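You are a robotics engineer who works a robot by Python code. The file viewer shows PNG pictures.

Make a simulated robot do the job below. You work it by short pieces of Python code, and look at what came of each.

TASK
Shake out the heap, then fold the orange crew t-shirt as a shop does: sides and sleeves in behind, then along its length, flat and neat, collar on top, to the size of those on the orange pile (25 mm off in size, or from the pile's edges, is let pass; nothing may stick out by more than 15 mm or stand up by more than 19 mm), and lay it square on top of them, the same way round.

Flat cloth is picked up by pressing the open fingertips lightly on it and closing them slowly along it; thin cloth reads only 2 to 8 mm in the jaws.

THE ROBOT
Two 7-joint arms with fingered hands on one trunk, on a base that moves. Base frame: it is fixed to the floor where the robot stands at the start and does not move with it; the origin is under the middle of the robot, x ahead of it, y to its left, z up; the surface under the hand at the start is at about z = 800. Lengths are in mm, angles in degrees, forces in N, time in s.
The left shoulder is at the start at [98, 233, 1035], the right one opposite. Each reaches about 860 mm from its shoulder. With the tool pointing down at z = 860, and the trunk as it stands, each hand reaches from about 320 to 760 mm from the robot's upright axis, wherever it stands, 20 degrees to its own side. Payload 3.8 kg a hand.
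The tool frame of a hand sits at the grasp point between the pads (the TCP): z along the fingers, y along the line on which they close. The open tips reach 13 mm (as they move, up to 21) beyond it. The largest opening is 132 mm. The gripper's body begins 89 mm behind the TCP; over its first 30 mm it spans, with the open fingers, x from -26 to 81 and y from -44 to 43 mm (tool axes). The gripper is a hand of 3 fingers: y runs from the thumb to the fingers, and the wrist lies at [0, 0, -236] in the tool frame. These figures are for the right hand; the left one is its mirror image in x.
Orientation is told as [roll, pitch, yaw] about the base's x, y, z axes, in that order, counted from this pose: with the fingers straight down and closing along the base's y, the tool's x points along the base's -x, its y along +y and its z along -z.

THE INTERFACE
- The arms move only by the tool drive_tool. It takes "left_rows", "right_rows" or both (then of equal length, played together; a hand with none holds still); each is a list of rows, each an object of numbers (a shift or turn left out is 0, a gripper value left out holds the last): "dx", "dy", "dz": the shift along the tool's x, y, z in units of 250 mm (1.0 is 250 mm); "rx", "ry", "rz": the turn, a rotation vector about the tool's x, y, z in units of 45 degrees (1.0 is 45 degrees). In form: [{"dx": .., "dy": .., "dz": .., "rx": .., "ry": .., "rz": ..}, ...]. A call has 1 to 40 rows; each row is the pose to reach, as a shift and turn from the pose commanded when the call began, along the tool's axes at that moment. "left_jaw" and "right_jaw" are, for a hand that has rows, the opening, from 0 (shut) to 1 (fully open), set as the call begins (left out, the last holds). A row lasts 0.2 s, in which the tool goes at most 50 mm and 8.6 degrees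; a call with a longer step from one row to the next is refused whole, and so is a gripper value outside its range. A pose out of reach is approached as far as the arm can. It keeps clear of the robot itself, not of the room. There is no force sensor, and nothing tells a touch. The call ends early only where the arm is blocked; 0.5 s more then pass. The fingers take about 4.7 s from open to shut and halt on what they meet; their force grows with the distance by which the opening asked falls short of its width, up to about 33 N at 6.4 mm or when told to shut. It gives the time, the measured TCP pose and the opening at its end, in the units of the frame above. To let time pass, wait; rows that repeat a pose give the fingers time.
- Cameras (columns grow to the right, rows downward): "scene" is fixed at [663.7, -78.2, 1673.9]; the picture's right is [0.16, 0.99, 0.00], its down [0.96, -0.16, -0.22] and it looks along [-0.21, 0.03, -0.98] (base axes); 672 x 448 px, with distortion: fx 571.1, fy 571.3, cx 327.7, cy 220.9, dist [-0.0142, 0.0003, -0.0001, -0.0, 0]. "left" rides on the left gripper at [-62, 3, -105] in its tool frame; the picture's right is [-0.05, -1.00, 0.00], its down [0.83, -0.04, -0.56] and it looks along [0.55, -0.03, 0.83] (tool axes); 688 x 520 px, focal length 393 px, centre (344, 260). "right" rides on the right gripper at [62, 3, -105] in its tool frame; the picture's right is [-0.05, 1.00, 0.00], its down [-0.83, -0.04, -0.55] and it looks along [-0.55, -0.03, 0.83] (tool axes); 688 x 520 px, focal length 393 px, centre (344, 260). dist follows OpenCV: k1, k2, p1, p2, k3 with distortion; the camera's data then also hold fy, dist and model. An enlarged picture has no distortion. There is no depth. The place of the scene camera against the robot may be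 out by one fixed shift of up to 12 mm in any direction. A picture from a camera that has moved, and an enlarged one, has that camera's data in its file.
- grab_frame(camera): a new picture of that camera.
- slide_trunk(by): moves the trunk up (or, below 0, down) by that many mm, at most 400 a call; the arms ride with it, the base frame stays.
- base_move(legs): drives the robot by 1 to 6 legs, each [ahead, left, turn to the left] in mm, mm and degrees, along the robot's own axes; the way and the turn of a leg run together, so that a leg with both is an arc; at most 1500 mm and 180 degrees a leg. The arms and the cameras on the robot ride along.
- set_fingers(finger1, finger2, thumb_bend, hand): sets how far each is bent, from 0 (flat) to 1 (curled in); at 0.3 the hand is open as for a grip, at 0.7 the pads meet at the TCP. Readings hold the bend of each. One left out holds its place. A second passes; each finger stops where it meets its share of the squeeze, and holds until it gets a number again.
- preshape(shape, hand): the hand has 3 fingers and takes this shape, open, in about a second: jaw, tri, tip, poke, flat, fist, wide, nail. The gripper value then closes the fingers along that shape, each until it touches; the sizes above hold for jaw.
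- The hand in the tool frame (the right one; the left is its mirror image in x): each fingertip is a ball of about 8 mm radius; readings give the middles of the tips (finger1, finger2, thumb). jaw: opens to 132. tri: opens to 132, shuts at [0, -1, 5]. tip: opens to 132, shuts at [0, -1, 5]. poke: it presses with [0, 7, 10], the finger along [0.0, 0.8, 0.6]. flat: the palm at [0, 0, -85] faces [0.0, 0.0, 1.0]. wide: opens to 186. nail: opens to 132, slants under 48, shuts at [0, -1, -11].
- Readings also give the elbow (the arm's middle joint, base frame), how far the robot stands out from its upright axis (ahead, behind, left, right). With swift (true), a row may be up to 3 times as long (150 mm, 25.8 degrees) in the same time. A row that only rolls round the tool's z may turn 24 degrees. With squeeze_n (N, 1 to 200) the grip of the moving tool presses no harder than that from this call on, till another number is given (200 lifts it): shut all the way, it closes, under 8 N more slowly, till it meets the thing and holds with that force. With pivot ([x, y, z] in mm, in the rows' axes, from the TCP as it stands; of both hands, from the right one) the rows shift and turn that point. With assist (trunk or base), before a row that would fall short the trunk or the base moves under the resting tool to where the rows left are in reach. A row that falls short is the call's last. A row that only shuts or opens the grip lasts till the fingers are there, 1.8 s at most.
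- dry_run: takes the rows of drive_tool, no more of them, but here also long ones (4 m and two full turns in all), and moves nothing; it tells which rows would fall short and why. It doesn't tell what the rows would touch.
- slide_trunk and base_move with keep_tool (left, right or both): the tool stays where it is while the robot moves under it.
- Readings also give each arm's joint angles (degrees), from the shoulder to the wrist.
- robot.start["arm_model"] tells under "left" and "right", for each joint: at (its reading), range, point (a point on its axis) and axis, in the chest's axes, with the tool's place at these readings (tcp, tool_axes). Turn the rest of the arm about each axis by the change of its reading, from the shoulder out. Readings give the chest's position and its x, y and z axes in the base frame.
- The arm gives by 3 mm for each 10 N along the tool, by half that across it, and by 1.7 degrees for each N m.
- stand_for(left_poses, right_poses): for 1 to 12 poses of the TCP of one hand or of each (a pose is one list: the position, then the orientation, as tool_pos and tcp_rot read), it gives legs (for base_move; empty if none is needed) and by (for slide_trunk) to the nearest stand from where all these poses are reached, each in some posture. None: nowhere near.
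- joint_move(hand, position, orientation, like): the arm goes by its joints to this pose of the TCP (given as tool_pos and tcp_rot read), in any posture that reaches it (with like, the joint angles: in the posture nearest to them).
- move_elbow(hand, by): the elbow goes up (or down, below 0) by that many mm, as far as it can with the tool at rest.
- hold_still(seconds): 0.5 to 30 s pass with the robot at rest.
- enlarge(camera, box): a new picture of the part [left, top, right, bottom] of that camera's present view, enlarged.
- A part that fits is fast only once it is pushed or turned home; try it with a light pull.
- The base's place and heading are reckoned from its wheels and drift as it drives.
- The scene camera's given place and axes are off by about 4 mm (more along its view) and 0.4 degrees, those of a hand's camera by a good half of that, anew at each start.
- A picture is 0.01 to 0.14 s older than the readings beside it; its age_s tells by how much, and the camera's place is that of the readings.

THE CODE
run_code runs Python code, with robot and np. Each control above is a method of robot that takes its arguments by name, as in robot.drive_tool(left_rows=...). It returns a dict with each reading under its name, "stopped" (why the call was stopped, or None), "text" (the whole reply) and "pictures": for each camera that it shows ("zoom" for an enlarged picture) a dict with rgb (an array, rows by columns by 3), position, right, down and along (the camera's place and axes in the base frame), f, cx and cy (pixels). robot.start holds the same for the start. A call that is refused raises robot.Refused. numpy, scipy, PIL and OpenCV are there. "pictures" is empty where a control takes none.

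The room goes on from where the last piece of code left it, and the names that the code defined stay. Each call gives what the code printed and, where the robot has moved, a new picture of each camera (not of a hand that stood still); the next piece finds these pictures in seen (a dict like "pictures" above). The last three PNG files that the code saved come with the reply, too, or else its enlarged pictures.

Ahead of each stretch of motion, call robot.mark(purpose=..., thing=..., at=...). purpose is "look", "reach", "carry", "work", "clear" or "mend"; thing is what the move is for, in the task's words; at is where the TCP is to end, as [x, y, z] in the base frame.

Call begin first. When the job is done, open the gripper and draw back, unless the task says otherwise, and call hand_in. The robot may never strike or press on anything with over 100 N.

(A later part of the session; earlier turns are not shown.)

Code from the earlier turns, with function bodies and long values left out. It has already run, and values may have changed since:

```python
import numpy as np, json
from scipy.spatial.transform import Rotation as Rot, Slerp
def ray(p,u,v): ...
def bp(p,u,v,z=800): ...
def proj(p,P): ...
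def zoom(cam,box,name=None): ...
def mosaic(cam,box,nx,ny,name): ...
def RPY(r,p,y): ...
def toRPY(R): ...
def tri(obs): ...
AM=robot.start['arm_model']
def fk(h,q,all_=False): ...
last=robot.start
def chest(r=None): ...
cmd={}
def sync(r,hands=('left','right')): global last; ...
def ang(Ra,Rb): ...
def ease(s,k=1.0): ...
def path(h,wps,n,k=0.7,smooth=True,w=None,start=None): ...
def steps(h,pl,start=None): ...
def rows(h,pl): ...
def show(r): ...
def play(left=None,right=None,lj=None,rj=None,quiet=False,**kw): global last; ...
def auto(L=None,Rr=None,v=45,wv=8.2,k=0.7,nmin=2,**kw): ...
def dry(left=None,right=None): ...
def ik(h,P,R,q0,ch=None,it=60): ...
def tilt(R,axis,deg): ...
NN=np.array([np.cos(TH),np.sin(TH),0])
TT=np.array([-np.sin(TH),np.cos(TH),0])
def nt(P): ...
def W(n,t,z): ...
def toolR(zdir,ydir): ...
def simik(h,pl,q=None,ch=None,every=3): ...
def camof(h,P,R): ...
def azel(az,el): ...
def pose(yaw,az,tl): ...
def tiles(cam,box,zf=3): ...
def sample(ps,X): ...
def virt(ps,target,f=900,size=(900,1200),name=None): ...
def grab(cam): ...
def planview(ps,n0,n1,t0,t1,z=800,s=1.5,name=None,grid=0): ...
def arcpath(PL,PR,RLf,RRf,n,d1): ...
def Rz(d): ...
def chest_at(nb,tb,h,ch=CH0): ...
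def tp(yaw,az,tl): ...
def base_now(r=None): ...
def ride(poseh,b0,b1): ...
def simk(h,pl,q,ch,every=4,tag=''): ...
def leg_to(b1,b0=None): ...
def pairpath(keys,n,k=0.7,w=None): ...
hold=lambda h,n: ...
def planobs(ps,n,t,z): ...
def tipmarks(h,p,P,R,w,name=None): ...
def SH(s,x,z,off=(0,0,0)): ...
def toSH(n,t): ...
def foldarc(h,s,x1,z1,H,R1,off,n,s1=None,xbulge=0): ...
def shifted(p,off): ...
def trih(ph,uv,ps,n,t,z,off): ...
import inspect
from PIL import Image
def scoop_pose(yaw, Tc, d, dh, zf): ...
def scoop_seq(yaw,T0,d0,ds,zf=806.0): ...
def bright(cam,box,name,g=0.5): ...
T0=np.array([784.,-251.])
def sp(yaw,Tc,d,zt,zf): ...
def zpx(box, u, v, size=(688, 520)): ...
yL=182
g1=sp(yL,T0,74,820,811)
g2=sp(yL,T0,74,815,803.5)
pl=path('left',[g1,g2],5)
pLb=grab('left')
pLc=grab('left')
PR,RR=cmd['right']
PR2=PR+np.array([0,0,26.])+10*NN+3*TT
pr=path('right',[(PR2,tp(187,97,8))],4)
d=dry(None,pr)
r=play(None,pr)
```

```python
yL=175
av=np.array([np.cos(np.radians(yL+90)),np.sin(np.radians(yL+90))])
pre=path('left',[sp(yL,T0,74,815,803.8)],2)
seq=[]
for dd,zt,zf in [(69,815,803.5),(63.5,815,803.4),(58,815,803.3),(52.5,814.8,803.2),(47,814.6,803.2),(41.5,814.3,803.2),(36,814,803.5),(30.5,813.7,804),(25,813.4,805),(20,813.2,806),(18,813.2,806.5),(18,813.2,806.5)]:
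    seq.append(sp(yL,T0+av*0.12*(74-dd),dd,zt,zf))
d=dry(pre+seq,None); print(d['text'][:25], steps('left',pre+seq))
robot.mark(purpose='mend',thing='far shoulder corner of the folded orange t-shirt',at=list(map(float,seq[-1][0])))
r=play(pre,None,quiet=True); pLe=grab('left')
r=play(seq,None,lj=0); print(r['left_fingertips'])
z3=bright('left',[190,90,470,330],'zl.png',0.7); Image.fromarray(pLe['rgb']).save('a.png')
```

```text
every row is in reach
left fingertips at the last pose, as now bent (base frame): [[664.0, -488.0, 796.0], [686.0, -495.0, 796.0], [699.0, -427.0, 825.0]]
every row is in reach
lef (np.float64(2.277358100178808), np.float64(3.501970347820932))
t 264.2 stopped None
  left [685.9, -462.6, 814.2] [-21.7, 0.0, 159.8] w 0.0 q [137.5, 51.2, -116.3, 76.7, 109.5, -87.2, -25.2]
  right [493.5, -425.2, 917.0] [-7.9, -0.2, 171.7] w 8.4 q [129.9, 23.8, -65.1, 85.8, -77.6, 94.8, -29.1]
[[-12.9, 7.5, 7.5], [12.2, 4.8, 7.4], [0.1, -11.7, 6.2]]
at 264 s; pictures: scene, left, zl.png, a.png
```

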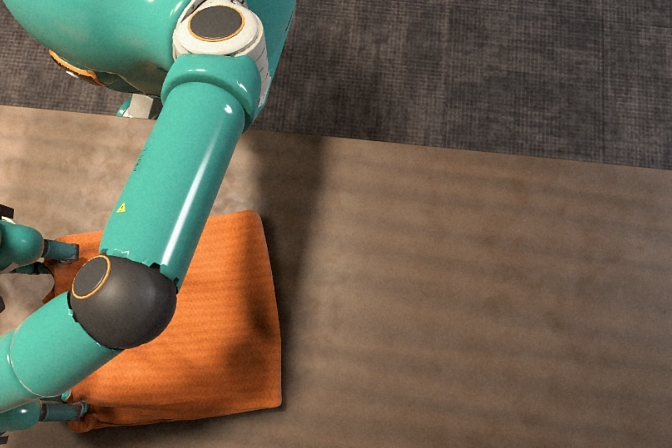

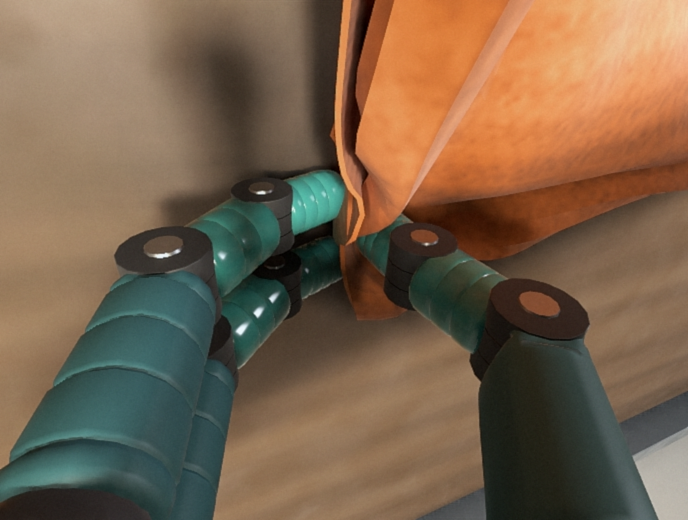

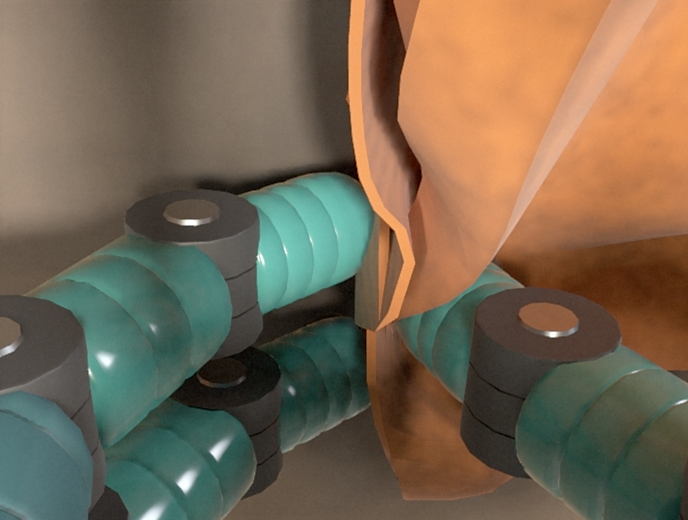

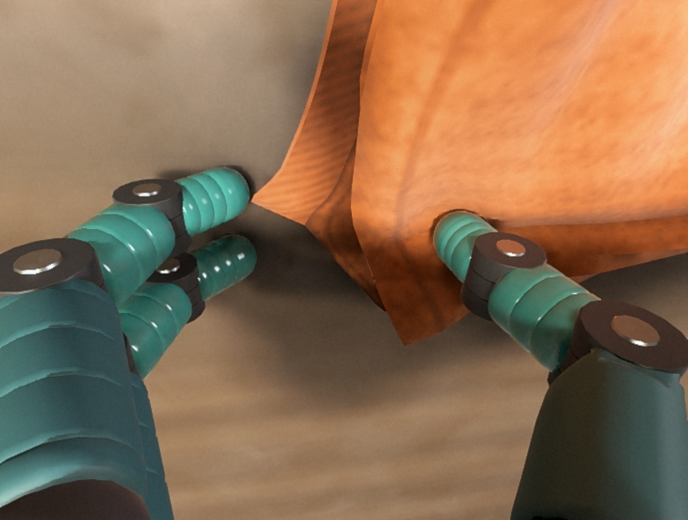

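```python
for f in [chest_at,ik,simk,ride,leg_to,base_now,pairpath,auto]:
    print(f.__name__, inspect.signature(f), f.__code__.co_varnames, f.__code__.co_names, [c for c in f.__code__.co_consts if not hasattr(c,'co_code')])
print(base_now()); print(last['text'])
```

```text
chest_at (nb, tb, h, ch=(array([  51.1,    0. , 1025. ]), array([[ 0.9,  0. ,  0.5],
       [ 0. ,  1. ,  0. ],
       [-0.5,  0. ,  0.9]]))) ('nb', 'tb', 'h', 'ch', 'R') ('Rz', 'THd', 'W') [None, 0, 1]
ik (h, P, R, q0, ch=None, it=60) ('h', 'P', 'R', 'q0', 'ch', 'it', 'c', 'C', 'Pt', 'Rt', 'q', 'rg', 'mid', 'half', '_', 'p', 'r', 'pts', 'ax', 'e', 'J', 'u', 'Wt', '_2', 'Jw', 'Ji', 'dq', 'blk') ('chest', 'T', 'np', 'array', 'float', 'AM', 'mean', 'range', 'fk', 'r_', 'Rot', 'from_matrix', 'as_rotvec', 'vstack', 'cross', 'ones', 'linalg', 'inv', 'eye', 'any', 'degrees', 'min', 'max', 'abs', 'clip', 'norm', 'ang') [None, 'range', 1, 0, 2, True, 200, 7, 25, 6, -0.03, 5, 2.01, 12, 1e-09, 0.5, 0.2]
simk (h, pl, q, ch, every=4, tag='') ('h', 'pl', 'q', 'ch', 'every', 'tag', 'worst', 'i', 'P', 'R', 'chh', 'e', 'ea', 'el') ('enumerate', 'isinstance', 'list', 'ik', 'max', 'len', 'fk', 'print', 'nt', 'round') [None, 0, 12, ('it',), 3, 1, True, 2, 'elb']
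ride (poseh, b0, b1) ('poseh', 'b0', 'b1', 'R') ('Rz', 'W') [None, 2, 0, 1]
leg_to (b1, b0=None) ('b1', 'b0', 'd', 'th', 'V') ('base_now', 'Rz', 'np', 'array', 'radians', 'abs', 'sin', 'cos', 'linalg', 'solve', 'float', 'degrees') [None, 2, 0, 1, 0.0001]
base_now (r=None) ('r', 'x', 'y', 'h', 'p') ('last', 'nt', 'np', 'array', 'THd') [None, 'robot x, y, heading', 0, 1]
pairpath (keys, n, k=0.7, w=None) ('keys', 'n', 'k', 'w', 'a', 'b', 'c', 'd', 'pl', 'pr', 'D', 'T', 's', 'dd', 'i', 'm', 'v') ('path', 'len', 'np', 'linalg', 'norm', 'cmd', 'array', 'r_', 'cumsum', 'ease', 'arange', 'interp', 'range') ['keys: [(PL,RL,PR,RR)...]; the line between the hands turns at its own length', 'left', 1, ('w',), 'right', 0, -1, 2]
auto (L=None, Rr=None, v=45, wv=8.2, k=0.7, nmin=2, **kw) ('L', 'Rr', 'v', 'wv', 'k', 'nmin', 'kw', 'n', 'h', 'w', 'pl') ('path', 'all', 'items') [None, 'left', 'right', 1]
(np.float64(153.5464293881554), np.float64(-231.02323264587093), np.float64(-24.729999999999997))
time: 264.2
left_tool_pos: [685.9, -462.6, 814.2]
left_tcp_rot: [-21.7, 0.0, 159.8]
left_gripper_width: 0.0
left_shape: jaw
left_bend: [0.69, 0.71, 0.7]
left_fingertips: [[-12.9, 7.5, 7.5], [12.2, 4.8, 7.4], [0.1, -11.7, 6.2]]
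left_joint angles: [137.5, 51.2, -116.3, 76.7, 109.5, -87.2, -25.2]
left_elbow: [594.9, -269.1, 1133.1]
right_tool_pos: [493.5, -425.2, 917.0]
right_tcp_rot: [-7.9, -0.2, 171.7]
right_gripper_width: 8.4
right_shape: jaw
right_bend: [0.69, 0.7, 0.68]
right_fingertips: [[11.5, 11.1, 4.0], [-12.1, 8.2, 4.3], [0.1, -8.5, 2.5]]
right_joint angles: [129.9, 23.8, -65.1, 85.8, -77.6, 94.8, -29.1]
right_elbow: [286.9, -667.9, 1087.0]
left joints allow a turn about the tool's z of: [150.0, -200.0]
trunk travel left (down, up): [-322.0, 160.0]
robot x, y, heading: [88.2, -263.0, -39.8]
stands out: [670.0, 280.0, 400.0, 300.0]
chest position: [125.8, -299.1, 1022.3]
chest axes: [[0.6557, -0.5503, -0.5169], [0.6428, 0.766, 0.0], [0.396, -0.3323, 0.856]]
at 264 s; pictures: none, as the robot has not moved
```

```python
DP=217.
def pair(c,z,psi,tilt,dz=0,D=None,dyl=0,dyr=0):
    D=D or DP
    u=np.array([np.cos(np.radians(psi)),np.sin(np.radians(psi))]); hh=np.sqrt(D*D-dz*dz)/2
    L=np.array(c)+hh*u; Rr=np.array(c)-hh*u
    return (W(L[0],L[1],z+dz/2),tp(180+psi+dyl,psi-90,tilt),W(Rr[0],Rr[1],z-dz/2),tp(180+psi+dyr,psi-90,tilt))
K0=pair((681,-268),925,6,-8,dz=-45,D=219,dyl=-5)
K1=pair((680,-258),1000,8,0,dz=8); K2=pair((672,-262),1115,14,10,dz=10); K3=pair((660,-330),1185,36,22,dz=10); K4=pair((643,-457),1195,67,35,dz=10)
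plA,prA=pairpath([K0,K1,K2],14)
print(steps('left',plA),steps('right',prA))
sv=dict(cmd); cmd['left']=plA[-1]; cmd['right']=prA[-1]
plB,prB=pairpath([K3,K4],16); print(steps('left',plB),steps('right',prB))
cmd.update(sv)
d=dry(plA+plB,prA+prB); print(d['text'][:700])
qL=np.array(last['left_joint angles']); qR=np.array(last['right_joint angles'])
ch0=chest_at(*base_now())
oL=simk('left',plA+plB,qL,ch0,every=5,tag='L'); oR=simk('right',prA+prB,qR,ch0,every=5,tag='R')
print(oL,oR)
print([j['range'] for j in AM['left']['joints']] if 'joints' in AM['left'] else AM['left'])
```

```text
(np.float64(30.129008223354223), np.float64(3.9516304657559043)) (np.float64(26.43280572062566), np.float64(3.033454582020788))
(np.float64(16.808384965079448), np.float64(5.639256667046537)) (np.float64(25.475369309622145), np.float64(5.639256667046537))
every row is in reach
left fingertips at the last pose, as now bent (base frame): [[568.0, -537.0, 1198.0], [582.0, -518.0, 1197.0], [565.0, -519.0, 1189.0]]
right fingertips at the last pose, as now bent (base frame): [[452.0, -691.0, 1193.0], [436.0, -709.0, 1192.0], [431.0, -690.0, 1184.0]]
every row is in reach
left fingertips at the last pose, as now bent (base frame): [[568.0, -537.0, 1198.0], [582.0, -518.0, 1197.0], [565.0, -519.0, 1189.0]]
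right fingertips at the last pose, as now bent (base frame): [[452.0, -691.0, 1193.0], [436.0, -709.0, 1192.0], [431.0, -690.0, 1184.0]]
L l 0 [ 783. -267.  822.] [ 136.   52. -112.   76.  108.  -89.  -24.] 0.0 0.0 elb [ 647.  -95. 1131.]
L l 5 [ 788. -254.  923.] [ 140.   65. -101.   79.  112.  -93.  -23.] 0.0 0.0 elb [ 637.  -24. 1159.]
L l 10 [ 783. -238. 1067.] [ 150.   71.  -92.   73.  116. -103.  -19.] 0.0 0.0 elb [ 612.   10. 1197.]
L l 15 [ 775. -237. 1133.] [ 154.   71.  -88.   68.  117. -107.  -14.] 0.0 0.0 elb [ 601.   12. 1214.]
L l 20 [ 754. -259. 1185.] [ 157.   72.  -80.   71.  113. -105.    8.] 0.0 0.0 elb [ 593.   15. 1225.]
L l 25 [ 713. -314. 1198.] [ 159.   68.  -76.   87.  102. -101.   46.] 0.0 0.0 elb [ 588.   -2. 1237.]
L l 29 [ 685. -357. 1200.] [ 161.   61.  -76.   89.   97. -102.   65.] 0.0 0.0 elb [ 581.  -41. 1253.]
R r 0 [ 585. -282.  919.] [130.  25. -65.  87. -77.  94. -29.] 0.0 0.0 elb [ 451. -573. 1091.]
R r 5 [ 574. -278.  956.] [135.  25. -65.  87. -73.  97. -27.] 0.0 0.0 elb [ 447. -564. 1120.]
R r 10 [ 570. -278. 1050.] [150.  20. -67.  72. -69. 110. -36.] 0.0 0.0 elb [ 427. -505. 1195.]
R r 15 [ 567. -299. 1123.] [164.  21. -77.  62. -61. 113. -51.] 0.0 0.0 elb [ 386. -483. 1257.]
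R r 20 [ 570. -373. 1175.] [168.  31. -87.  67. -61. 111. -75.] 27.3 3.8 elb [ 356. -529. 1282.]
R r 25 [ 587. -490. 1188.] [ 164.   52.  -79.   86.  -77.  106. -101.] 0.0 0.0 elb [ 311. -635. 1272.]
R r 29 [ 601. -557. 1190.] [ 159.   62.  -76.   91.  -83.  100. -118.] 0.0 0.0 elb [ 286. -689. 1245.]
[ 160.8   60.7  -76.2   89.5   97.2 -102.2   65. ] [ 158.8   62.2  -75.6   91.   -83.    99.8 -118.1]
{'at': [133.08, 63.37, -65.87, 105.51, -66.53, 104.92, -13.46], 'range': [[-66.0, 170.0], [-23.0, 147.0], [-147.0, 147.0], [2.0, 144.0], [-164.0, 164.0], [-115.0, 115.0], [-172.0, 172.0]], 'point': [[20.0, 173.9, 0.0], [34.9, 232.8, 32.8], [83.8, 285.9, 97.1], [203.9, 385.5, 262.8], [225.6, 305.0, 317.5], [237.6, 114.4, 384.5], [266.1, 114.7, 337.5]], 'axis': [[0.0, -0.9553, -0.2955], [-0.683, -0.2159, 0.6978], [-0.5057, -0.5496, -0.665], [0.8388, -0.1329, -0.528], [-0.0592, 0.9417, -0.3311], [0.8306, 0.2305, 0.507], [-0.5199, -0.0057, 0.8542]], 'slides': [False, False, False, False, False, False, False], 'tcp': [360.4, 115.8, 182.6], 'tool_axes': [[-0.8542, 0.0024, -0.5199], [-0.0009, 1.0, 0.0061], [0.5199, 0.0057, -0.8542]]}
at 265 s; pictures: scene
```

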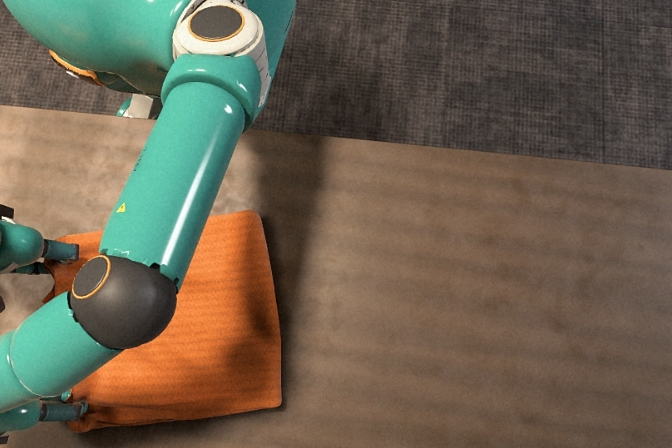

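```python
K1=pair((683,-272),1000,9,0,dz=8); K2=pair((678,-300),1112,20,14,dz=10); K3=pair((665,-372),1172,44,30,dz=10); K4=pair((650,-460),1185,67,42,dz=10)
plA,prA=pairpath([K0,K1,K2],14)
sv=dict(cmd); cmd['left']=plA[-1]; cmd['right']=prA[-1]
plB,prB=pairpath([K3,K4],14); print(steps('left',plB),steps('right',prB))
cmd.update(sv)
oL=simk('left',plA+plB,qL,ch0,every=4,tag='L'); oR=simk('right',prA+prB,qR,ch0,every=4,tag='R')
b1=(135,-455,-12.4); ch1=chest_at(*b1)
sv=dict(cmd); cmd['left']=ride(plB[-1],base_now(),b1); cmd['right']=ride(prB[-1],base_now(),b1)
print(nt(cmd['left'][0]),nt(cmd['right'][0]))
ax=np.array([0.977,-0.214]); far=np.array([905,-628.])
keys=[pair(far,1170,80,50,dz=10),pair(far,1135,80,50,dz=10),pair(far-ax*130,1010,80,55,dz=5),pair(far-ax*275,885,80,55)]
plC,prC=pairpath(keys,32); cmd.update(sv)
o2=simk('left',plC,oL,ch1,every=4,tag='L'); o3=simk('right',prC,oR,ch1,every=4,tag='R')
```

```text
(np.float64(14.222628440019138), np.float64(5.520903368131499)) (np.float64(22.52319023519906), np.float64(5.520903368131499))
L l 0 [ 783. -266.  822.] [ 136.   52. -112.   77.  108.  -89.  -24.] 0.0 0.0 elb [ 647.  -94. 1131.]
L l 4 [ 787. -257.  896.] [ 138.   63. -103.   79.  111.  -92.  -24.] 0.0 0.0 elb [ 641.  -35. 1151.]
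L l 8 [ 790. -255. 1011.] [146.  68. -96.  74. 115. -99. -19.] 0.0 0.0 elb [ 623.  -11. 1184.]
L l 12 [ 781. -262. 1106.] [ 151.   71.  -88.   70.  116. -101.  -10.] 0.0 0.0 elb [ 609.    6. 1204.]
L l 16 [ 771. -270. 1140.] [ 153.   72.  -83.   74.  114. -100.    2.] 0.0 0.0 elb [ 602.   16. 1210.]
L l 20 [ 743. -297. 1177.] [153.  74. -74.  86. 105. -96.  29.] 0.0 0.0 elb [ 598.   27. 1212.]
L l 24 [ 709. -338. 1189.] [157.  68. -74.  96.  95. -97.  58.] 0.0 0.0 elb [ 593.   -4. 1232.]
L l 27 [ 692. -360. 1190.] [158.  63. -74.  98.  90. -99.  69.] 0.0 0.0 elb [ 589.  -29. 1242.]
R r 0 [ 585. -281.  919.] [130.  25. -65.  87. -77.  94. -29.] 0.0 0.0 elb [ 451. -572. 1091.]
R r 4 [ 575. -279.  945.] [133.  26. -65.  88. -74.  95. -26.] 0.0 0.0 elb [ 448. -572. 1110.]
R r 8 [ 576. -290. 1001.] [142.  24. -66.  80. -71. 104. -32.] 0.0 0.0 elb [ 439. -541. 1160.]
R r 12 [ 576. -331. 1094.] [159.  26. -76.  71. -65. 111. -52.] 0.0 0.0 elb [ 397. -519. 1239.]
R r 16 [ 578. -369. 1130.] [163.  30. -79.  72. -67. 112. -64.] 0.0 0.0 elb [ 373. -534. 1264.]
R r 20 [ 587. -447. 1167.] [164.  42. -79.  83. -77. 110. -85.] 0.0 0.0 elb [ 340. -592. 1274.]
R r 24 [ 601. -526. 1179.] [ 159.   58.  -76.   96.  -87.  101. -104.] 0.0 0.0 elb [ 300. -672. 1251.]
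R r 27 [ 608. -560. 1180.] [ 156.   65.  -74.   99.  -90.   96. -114.] 0.0 0.0 elb [ 281. -703. 1233.]
[ 689.  -466.2 1190. ] [ 648.8 -679.2 1180. ]
L l 0 [ 705. -470. 1190.] [157.  62. -75.  95.  89. -98.  67.] 0.0 0.0 elb [ 522. -170. 1239.]
L l 4 [ 814. -495. 1186.] [151.  54. -77.  74.  80. -89.  54.] 0.0 0.0 elb [ 546. -218. 1220.]
L l 8 [ 919. -520. 1178.] [147.  39. -77.  43.  74. -77.  38.] 0.0 0.0 elb [ 557. -297. 1197.]
L l 12 [ 924. -521. 1162.] [145.  41. -77.  47.  72. -76.  41.] 0.0 0.0 elb [ 564. -288. 1188.]
L l 16 [ 917. -520. 1127.] [142.  46. -77.  59.  69. -75.  49.] 0.0 0.0 elb [ 574. -260. 1172.]
L l 20 [ 824. -499. 1037.] [134.  60. -79. 101.  58. -80.  77.] 0.0 0.0 elb [ 576. -174. 1144.]
L l 24 [ 743. -482.  962.] [129.  64. -81. 124.  49. -87.  95.] 0.0 0.0 elb [ 577. -151. 1120.]
L l 28 [ 682. -468.  908.] [124.  62. -84. 137.  43. -95. 107.] 0.0 0.0 elb [ 585. -155. 1097.]
L l 31 [ 655. -462.  885.] [  98.   54.  -60.  142.   31. -113.   94.] 0.0 0.0 elb [ 588. -161.  971.]
R r 0 [ 665. -683. 1180.] [ 155.   64.  -74.   97.  -91.   95. -116.] 0.0 0.0 elb [ 366. -886. 1230.]
R r 4 [ 775. -709. 1176.] [ 149.   56.  -76.   75.  -99.   86. -130.] 0.0 0.0 elb [ 407. -854. 1212.]
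R r 8 [ 881. -734. 1168.] [ 146.   42.  -77.   44. -103.   73. -147.] 0.0 0.0 elb [ 452. -790. 1191.]
R r 12 [ 886. -735. 1152.] [ 144.   43.  -78.   48. -104.   71. -144.] 0.0 0.0 elb [ 452. -801. 1183.]
R r 16 [ 880. -733. 1117.] [ 141.   48.  -79.   60. -107.   69. -136.] 0.0 0.0 elb [ 447. -830. 1169.]
R r 20 [ 786. -713. 1031.] [ 135.   64.  -82.  102. -120.   72. -107.] 0.0 0.0 elb [ 405. -908. 1147.]
R r 24 [ 705. -695.  959.] [ 130.   68.  -84.  125. -131.   78.  -89.] 0.0 0.0 elb [ 391. -932. 1126.]
R r 28 [ 644. -682.  907.] [ 125.   68.  -87.  138. -139.   86.  -77.] 0.0 0.0 elb [ 396. -935. 1105.]
R r 31 [ 617. -676.  885.] [  75.   43.  -33.  141. -161.  113. -116.] 4.3 1.6 elb [ 385. -892.  854.]
at 265 s; pictures: none, as the robot has not moved
```

```python
d=dry(plA+plB,prA+prB); print(d['text'][:25])
robot.mark(purpose='carry',thing='folded orange t-shirt',at=list(map(float,plA[-1][0])))
r=play(plA,prA); print(r['left_fingertips'],r['right_fingertips'])
zoom('scene',[0,200,260,448],'zs.png')
```

```text
every row is in reach
left fingertips at the last pose, as now bent (base frame): [[574.0, -542.0, 1190.0], [589.0, -523.0, 1187.0], [572.0, -525.0, 1178.0]]
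right fingertips at the last pose, as now bent (base frame): [[457.0, -695.0, 1184.0], [441.0, -713.0, 1183.0], [438.0, -695.0, 1173.0]]
every row is in reach
lef
t 267.9 stopped None
  left [684.2, -456.4, 1116.8] [14.0, 0.1, -174.9] w 0.0 q [158.0, 71.1, -96.7, 69.9, 120.5, -98.8, -10.7]
  right [468.9, -475.2, 1107.4] [14.1, -0.1, -175.1] w 7.9 q [159.6, 24.2, -73.9, 67.2, -67.1, 114.8, -54.2]
[[-12.2, 4.9, 4.2], [12.2, -2.5, 4.3], [0.6, -6.8, 4.2]] [[11.5, 11.1, 4.0], [-12.1, 8.2, 4.3], [0.4, -6.7, 0.9]]
at 268 s; pictures: scene, right, left, zs.png
```

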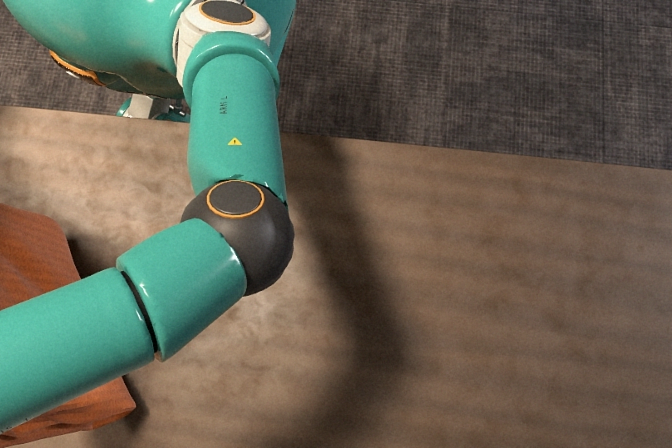

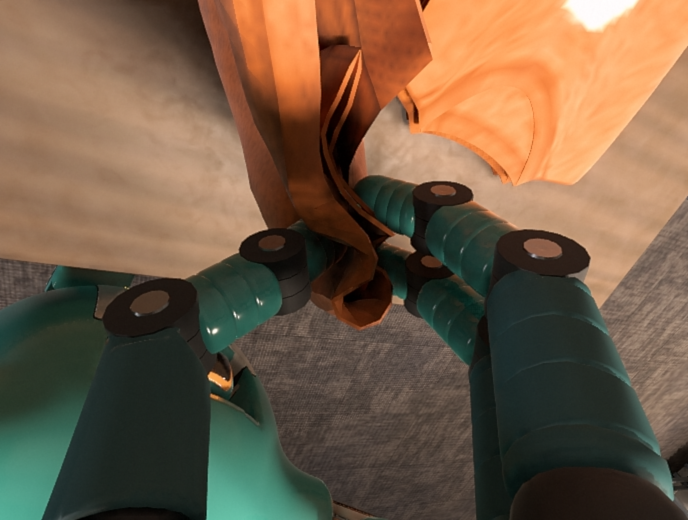

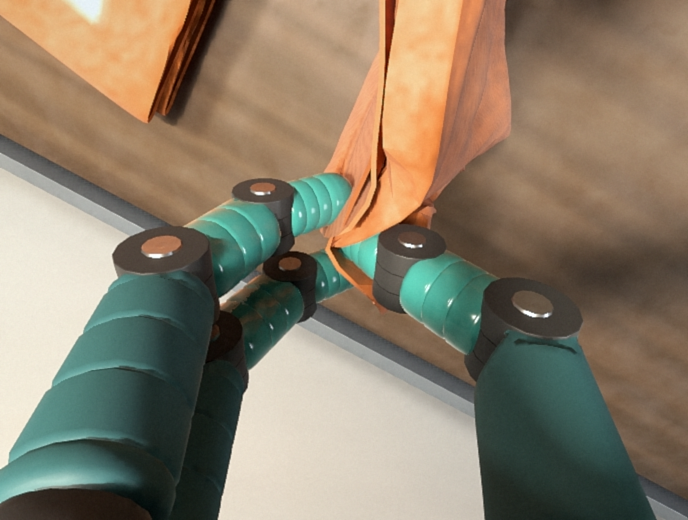

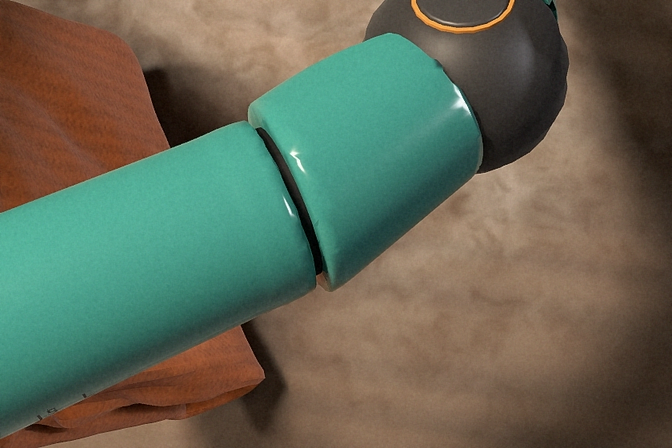

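```python
a=bright('left',[270,120,470,330],'zl.png',0.8); b=bright('left',[290,0,560,240],'zl2.png',0.8); c=bright('right',[180,0,480,340],'zr.png',0.6)
pL3=grab('left'); pR3=grab('right'); pS3=grab('scene')
```

```text
at 269 s; pictures: zl.png, zl2.png, zr.png
```

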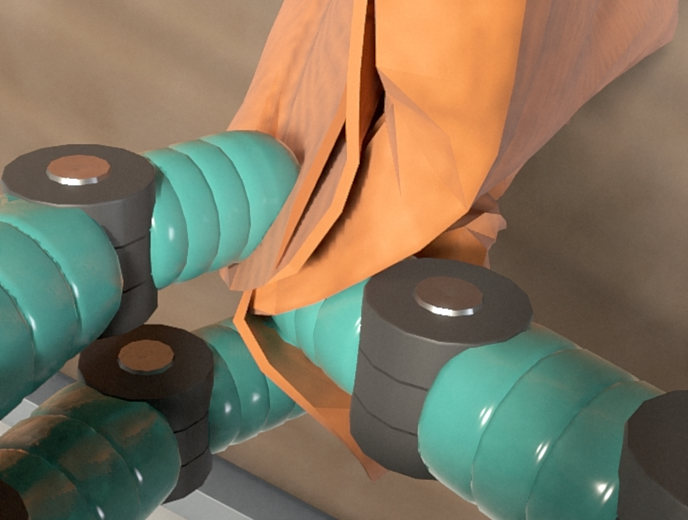

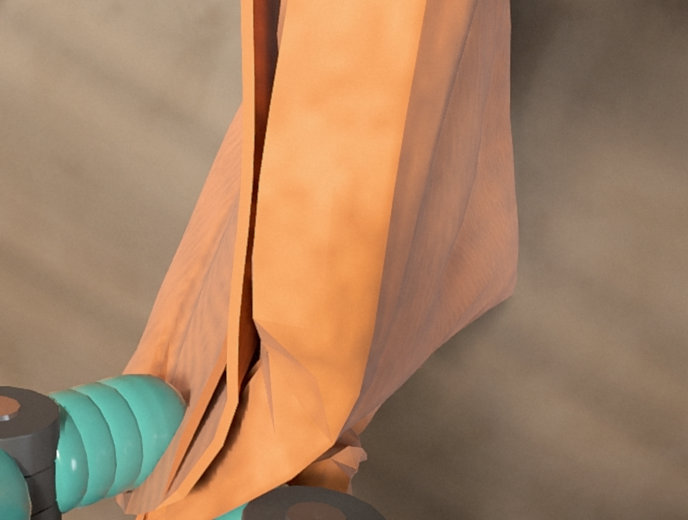

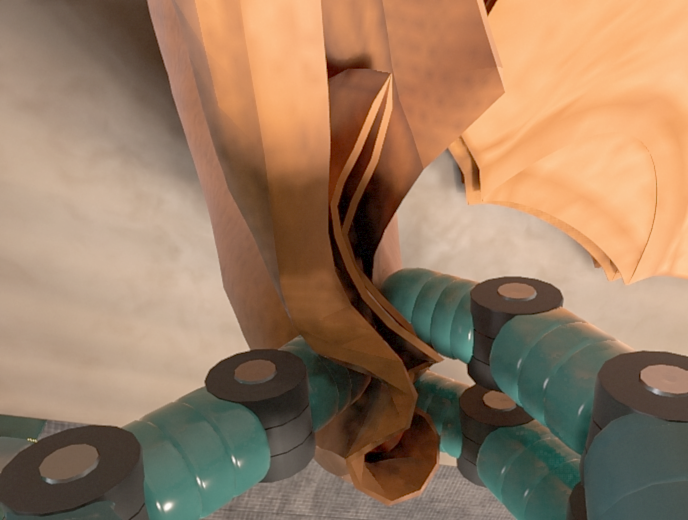

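```python
zR=zoom('right',[380,0,688,230],'zr.png'); zL=zoom('left',[0,0,260,190],'zl.png')
Pf,e=tri([(pS3,135,407),(pL3,511,133)]); print('far fold corner',nt(Pf).round(0),e)
for z in (800,820,840): print(z,nt(bp(pS3,135,407,z)).round(0),nt(bp(pS3,63,228,z)).round(0), nt(bp(pR3,266,226,z)).round(0))
print(nt(cmd['left'][0]),nt(cmd['right'][0]))
planview(tiles('right',[380,0,688,230],2)+tiles('left',[0,0,260,190],2),500,1000,-820,-380,z=858,s=2,name='pv.png',grid=50)
```

```text
far fold corner [ 777. -168.  825.] [4.10755052396919, 4.107550523969142]
800 [ 776. -175.  800.] [ 523. -334.  800.] [ 425. -367.  800.]
820 [ 774. -169.  820.] [ 526. -324.  820.] [ 435. -363.  820.]
840 [ 771. -163.  840.] [ 530. -314.  840.] [ 445. -360.  840.]
[ 779.8 -262.9 1117. ] [ 576.2 -337.1 1107. ]
at 269 s; pictures: zr.png, zl.png, pv.png
```

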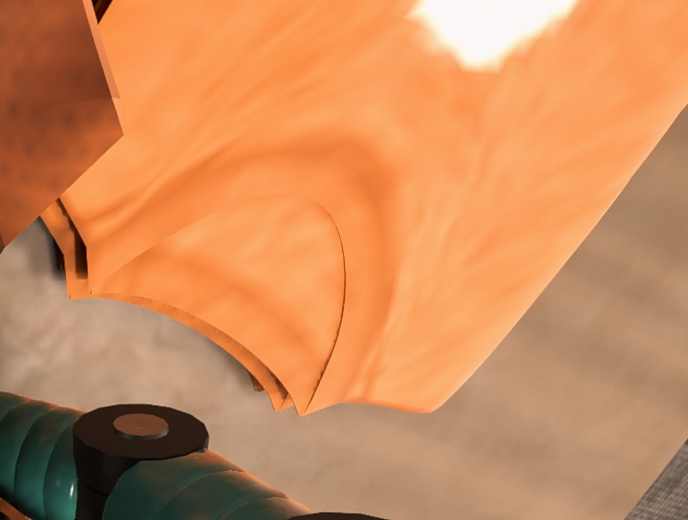

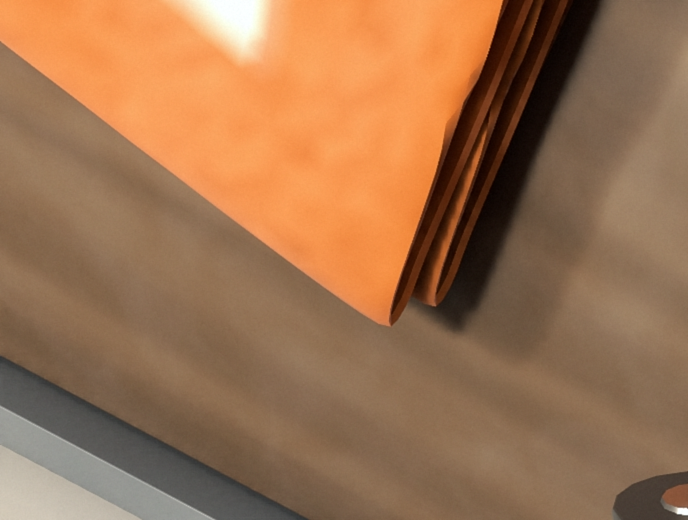

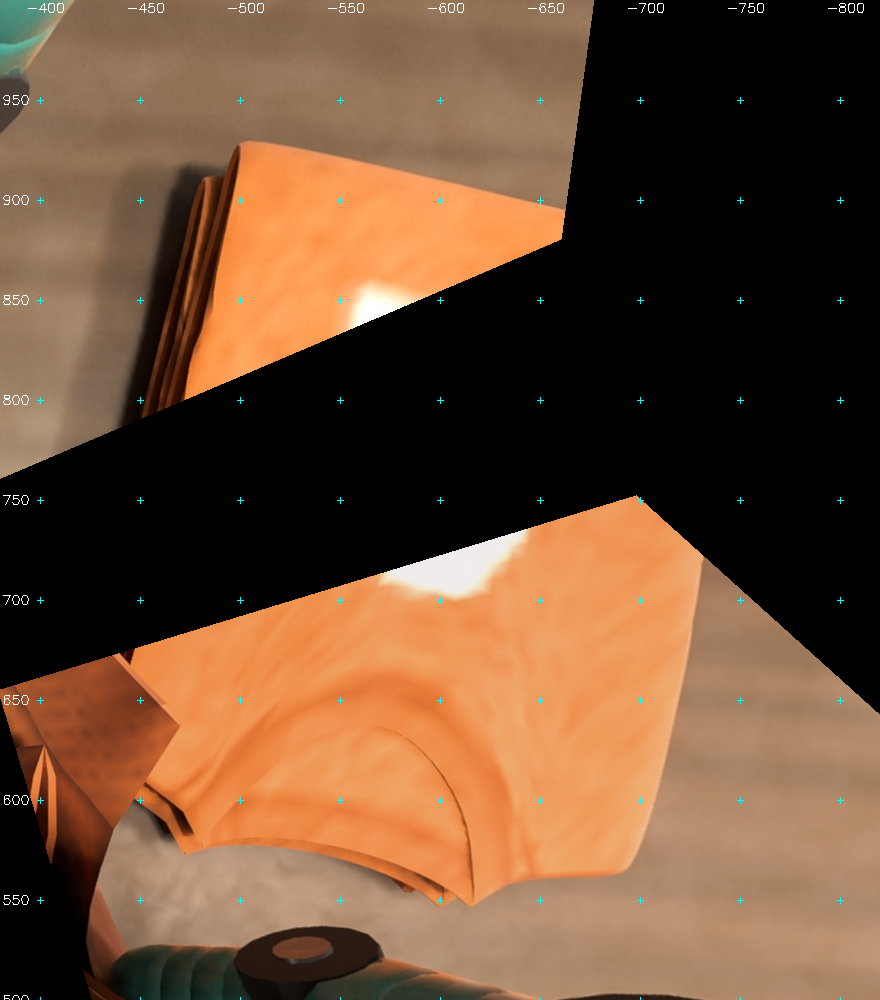

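```python
DP=215.
K3=pair((668,-352),1178,38,28,dz=14)
pl,pr=pairpath([K3],9)
d=dry(pl,pr); print(d['text'][:25],steps('left',pl),steps('right',pr))
robot.mark(purpose='carry',thing='folded orange t-shirt',at=list(map(float,pl[-1][0])))
r=play(pl,pr); print(r['left_fingertips'],r['right_fingertips'])
zoom('scene',[0,200,260,448],'zs.png')
pL4=grab('left'); pR4=grab('right'); pS4=grab('scene')
```

```text
every row is in reach
left fingertips at the last pose, as now bent (base frame): [[644.0, -482.0, 1183.0], [664.0, -467.0, 1180.0], [651.0, -468.0, 1178.0]]
right fingertips at the last pose, as now bent (base frame): [[471.0, -561.0, 1173.0], [448.0, -569.0, 1172.0], [453.0, -550.0, 1167.0]]
every row is in reach
lef (np.float64(11.482569087377543), np.float64(3.4042750473389214)) (np.float64(15.513350181061252), np.float64(3.4042750473389214))
t 271.5 stopped None
  left [653.4, -471.9, 1184.9] [27.9, -0.2, -157.0] w 0.0 q [155.5, 74.1, -77.4, 79.3, 109.4, -97.6, 18.1]
  right [454.7, -555.5, 1171.3] [27.9, -0.1, -157.4] w 7.9 q [164.7, 34.9, -76.5, 74.8, -76.6, 115.8, -79.2]
[[-12.2, 4.9, 4.2], [12.3, -2.7, 4.1], [0.6, -6.8, 4.2]] [[11.5, 11.1, 4.0], [-12.1, 8.2, 4.3], [0.4, -6.7, 0.9]]
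at 272 s; pictures: scene, right, left, zs.png
```

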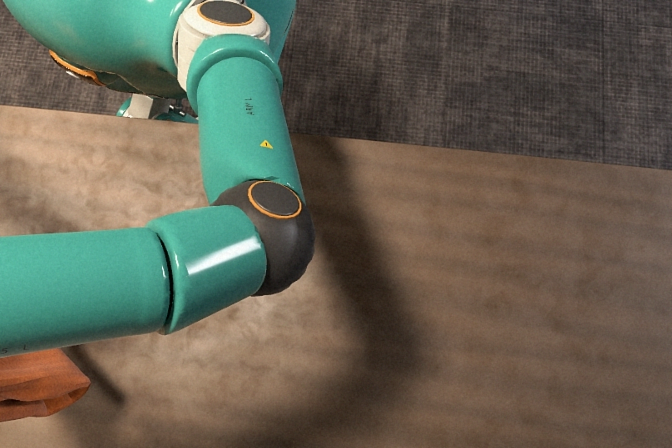

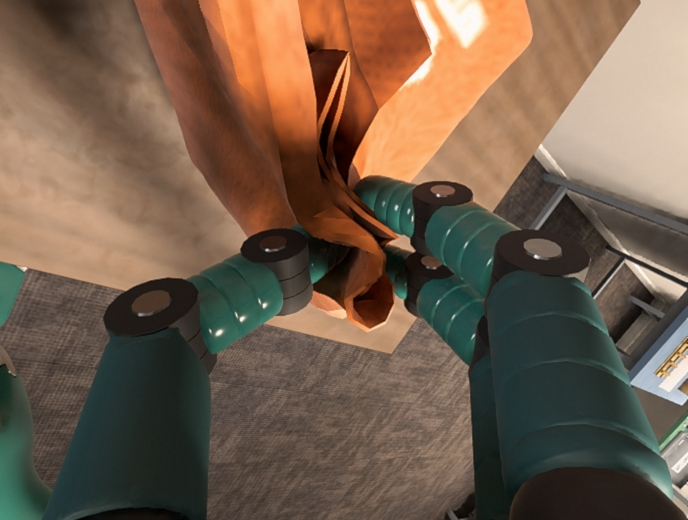

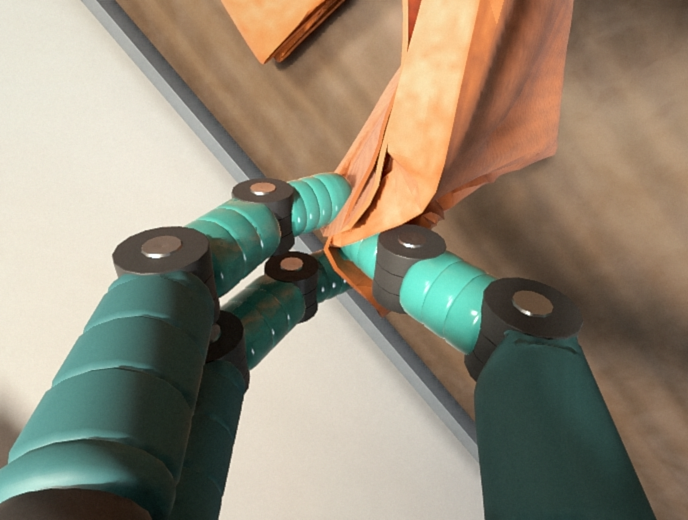

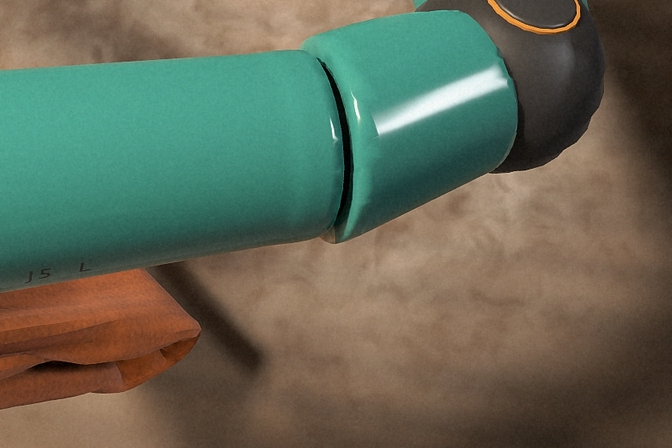

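```python
Pf,e=tri([(pS4,90,383),(pL4,556,154)]); print('far fold corner',nt(Pf).round(0),e)
Lp=nt(cmd['left'][0]); Rp=nt(cmd['right'][0]); print(Lp,Rp)
u=np.array([np.cos(np.radians(38)),np.sin(np.radians(38))]); f=np.array([u[1],-u[0]])
def rel(P,o): 
    q=nt(P)-o; return np.array([q[:2]@u,q[:2]@f,q[2]]).round(0)
print('left corner rel (lateral,front,up)',rel(Pf,Lp))
for z in (870,890,910): print(z,rel(bp(pL4,556,154,z),Lp), rel(bp(pR4,190,160,z),Rp))
a=bright('left',[330,0,600,240],'zl.png',0.8); b=bright('right',[120,0,460,340],'zr.png',0.7); zoom('scene',[0,335,120,430],'zs.png')
```

```text
far fold corner [ 746. -214.  887.] [4.63328881942473, 4.633288819424713]
[ 752.5 -286.  1185. ] [ 583.5 -418.  1171. ]
left corner rel (lateral,front,up) [  39.  -61. -298.]
870 [  46.  -58. -315.] [ -60.  -11. -301.]
890 [  41.  -58. -295.] [ -54.  -12. -281.]
910 [  36.  -57. -275.] [ -48.  -14. -261.]
at 272 s; pictures: zl.png, zr.png, zs.png
```

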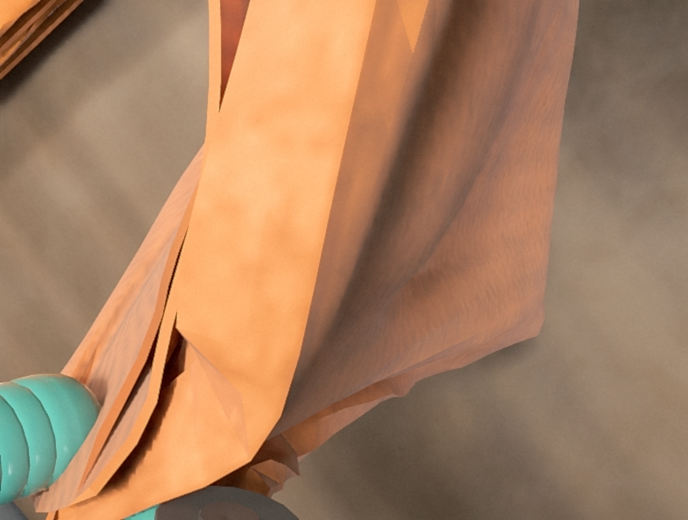

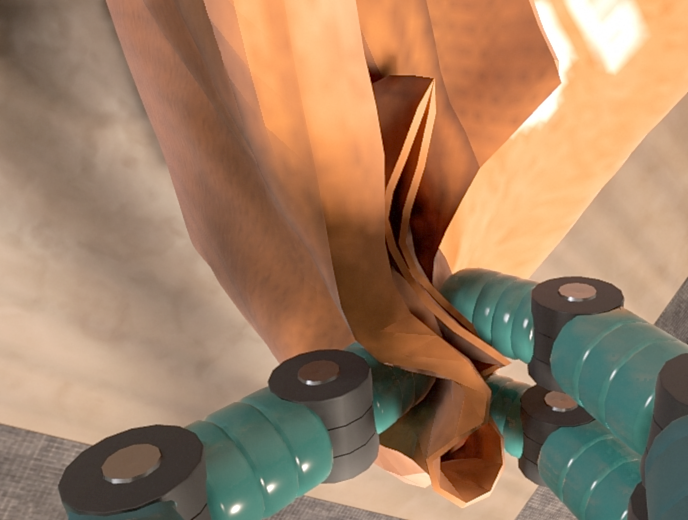

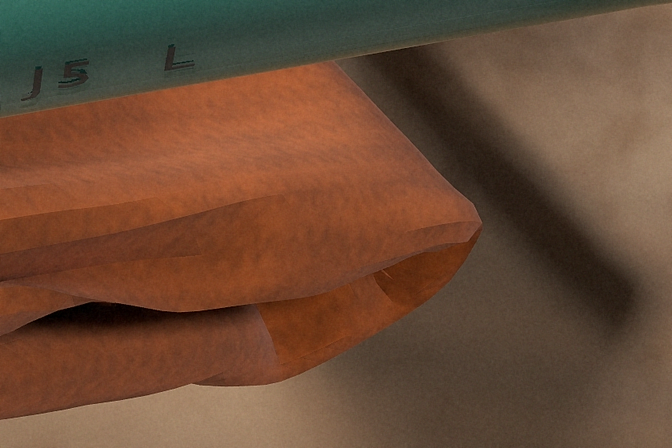

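```python
FAR=np.array([900.,-632.]); AX=np.array([0.977,-0.214]); LAT=np.array([0.214,0.977]); PS=77.6
def pp(s,h,tilt,dpsi=0,lat=0,dz=0,**k): return pair(FAR-AX*s+LAT*lat,860+h,PS+dpsi,tilt,dz=dz,**k)
def rpy(R):
    R0=np.array([[-1,0,0],[0,1,0],[0,0,-1.]]); return list(map(float,Rot.from_matrix(R@R0.T).as_euler('xyz',degrees=True)))
print(rpy(cmd['left'][1]),last['left_tcp_rot'])
Ks=[pp(-45,320,58,-4,dz=14),pp(-45,268,58,-4,dz=14),pp(300,22,45,4)]
res=robot.stand_for(left_poses=[list(map(float,k[0]))+rpy(k[1]) for k in Ks],right_poses=[list(map(float,k[2]))+rpy(k[3]) for k in Ks])
print(res['text'])
qL=np.array(last['left_joint angles']); qR=np.array(last['right_joint angles'])
for nb in (140,155):
    b1=(nb,-466,-12.4); ch1=chest_at(*b1)
    sv=dict(cmd); k=pp(230,322,42,2,dz=14); cmd['left']=k[:2]; cmd['right']=k[2:]
    keys=[pp(0,325,58,-3,dz=14,dyl=-15),pp(-45,300,60,-4,dz=14,dyl=-15),pp(-40,268,60,-4,dz=14,dyl=-15),pp(40,235,58,0,dz=10,dyl=-15),pp(150,135,52,2,dz=5,dyl=-15),pp(270,32,45,4,dyl=-10),pp(300,22,42,4,dyl=-10)]
    plC,prC=pairpath(keys,40); cmd.update(sv)
    print('nb',nb)
    simk('left',plC,np.array([158,63,-74,98,90,-99,69.]),ch1,every=5,tag='L'); simk('right',prC,np.array([156,65,-74,99,-90,96,-114.]),ch1,every=5,tag='R')
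```

```text
[28.0, 1.2722218725854067e-14, -157.07] [27.9, -0.2, -157.0]
legs: None
by: None
nb 140
L l 0 [ 715. -482. 1190.] [157.  62. -75.  95.  88. -98.  66.] 0.0 0.0 elb [ 528. -182. 1237.]
L l 5 [ 869. -516. 1192.] [148.  52. -77.  69.  74. -80.  40.] 0.0 0.0 elb [ 560. -237. 1207.]
L l 10 [ 960. -536. 1183.] [143.  43. -75.  47.  69. -64.  21.] 0.0 0.0 elb [ 574. -287. 1180.]
L l 15 [ 973. -538. 1150.] [139.  44. -75.  51.  66. -61.  24.] 0.0 0.0 elb [ 584. -278. 1160.]
L l 20 [ 912. -525. 1112.] [137.  54. -76.  77.  60. -70.  43.] 0.0 0.0 elb [ 585. -222. 1153.]
L l 25 [ 786. -497. 1010.] [131.  64. -76. 113.  57. -84.  68.] 0.0 0.0 elb [ 580. -165. 1132.]
L l 30 [ 658. -469.  896.] [124.  63. -79. 138.  55. -96.  96.] 0.0 0.0 elb [ 589. -164. 1096.]
L l 35 [ 627. -462.  883.] [  95.   51.  -47.  141.   49. -113.   85.] 21.6 6.9 elb [ 593. -180.  956.]
L l 39 [ 623. -461.  882.] [  95.   51.  -47.  141.   50. -113.   86.] 21.5 7.1 elb [ 593. -180.  958.]
R r 0 [ 674. -692. 1176.] [ 155.   64.  -75.   97.  -92.   94. -115.] 0.0 0.0 elb [ 373. -896. 1229.]
R r 5 [ 817. -724. 1178.] [ 148.   53.  -78.   73. -107.   80. -126.] 0.0 0.0 elb [ 424. -854. 1206.]
R r 10 [ 901. -742. 1169.] [ 145.   44.  -81.   54. -114.   68. -131.] 0.0 0.0 elb [ 456. -812. 1185.]
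R r 15 [ 912. -744. 1135.] [ 142.   44.  -83.   57. -117.   65. -126.] 0.0 0.0 elb [ 461. -819. 1169.]
R r 20 [ 862. -733. 1100.] [ 140.   54.  -83.   79. -119.   69. -116.] 0.0 0.0 elb [ 438. -871. 1165.]
R r 25 [ 747. -708. 1004.] [ 135.   66.  -83.  112. -121.   76.  -99.] 0.0 0.0 elb [ 403. -927. 1147.]
R r 30 [ 627. -682.  896.] [ 128.   68.  -86.  137. -127.   84.  -80.] 0.0 0.0 elb [ 399. -944. 1116.]
R r 35 [ 596. -675.  883.] [ 128.   67.  -86.  142. -124.   86.  -76.] 0.0 0.0 elb [ 401. -943. 1115.]
R r 39 [ 591. -674.  882.] [ 109.   64.  -64.  142. -125.   98.  -85.] 0.0 0.0 elb [ 411. -949. 1041.]
nb 155
L l 0 [ 715. -482. 1190.] [157.  62. -74.  97.  89. -99.  68.] 0.0 0.0 elb [ 540. -179. 1240.]
L l 5 [ 869. -516. 1192.] [149.  53. -77.  73.  74. -81.  42.] 0.0 0.0 elb [ 573. -229. 1209.]
L l 10 [ 960. -536. 1183.] [143.  46. -76.  54.  69. -66.  25.] 0.0 0.0 elb [ 589. -272. 1182.]
L l 15 [ 973. -538. 1150.] [139.  47. -76.  57.  65. -63.  28.] 0.0 0.0 elb [ 599. -264. 1162.]
L l 20 [ 912. -525. 1112.] [137.  55. -76.  81.  60. -71.  45.] 0.0 0.0 elb [ 598. -215. 1156.]
L l 25 [ 786. -497. 1010.] [132.  64. -76. 115.  58. -85.  70.] 0.0 0.0 elb [ 593. -164. 1135.]
L l 30 [ 658. -469.  896.] [125.  62. -80. 140.  56. -98.  99.] 0.0 0.0 elb [ 605. -170. 1099.]
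L l 35 [ 627. -462.  883.] [  97.   51.  -49.  142.   51. -113.   90.] 22.1 7.7 elb [ 610. -183.  965.]
L l 39 [ 623. -461.  882.] [  97.   51.  -49.  142.   53. -113.   91.] 22.2 7.8 elb [ 611. -183.  967.]
R r 0 [ 674. -692. 1176.] [ 155.   65.  -74.  100.  -91.   95. -113.] 0.0 0.0 elb [ 381. -902. 1230.]
R r 5 [ 817. -724. 1178.] [ 149.   55.  -78.   77. -107.   82. -124.] 0.0 0.0 elb [ 432. -864. 1207.]
R r 10 [ 901. -742. 1169.] [ 145.   47.  -80.   60. -115.   70. -128.] 0.0 0.0 elb [ 464. -828. 1187.]
R r 15 [ 912. -744. 1135.] [ 142.   47.  -82.   63. -118.   67. -123.] 0.0 0.0 elb [ 469. -834. 1171.]
R r 20 [ 862. -733. 1100.] [ 140.   56.  -82.   84. -120.   70. -114.] 0.0 0.0 elb [ 446. -881. 1166.]
R r 25 [ 747. -708. 1004.] [ 135.   67.  -82.  116. -121.   78.  -97.] 0.0 0.0 elb [ 412. -933. 1147.]
R r 30 [ 627. -682.  896.] [ 128.   68.  -85.  140. -126.   85.  -78.] 0.0 0.0 elb [ 411. -947. 1116.]
R r 35 [ 596. -675.  883.] [  82.   47.  -32.  141. -137.  113. -103.] 18.8 7.6 elb [ 421. -916.  895.]
R r 39 [ 591. -674.  882.] [  82.   47.  -32.  142. -135.  113. -102.] 20.4 8.1 elb [ 422. -916.  897.]
at 272 s; pictures: scene
```

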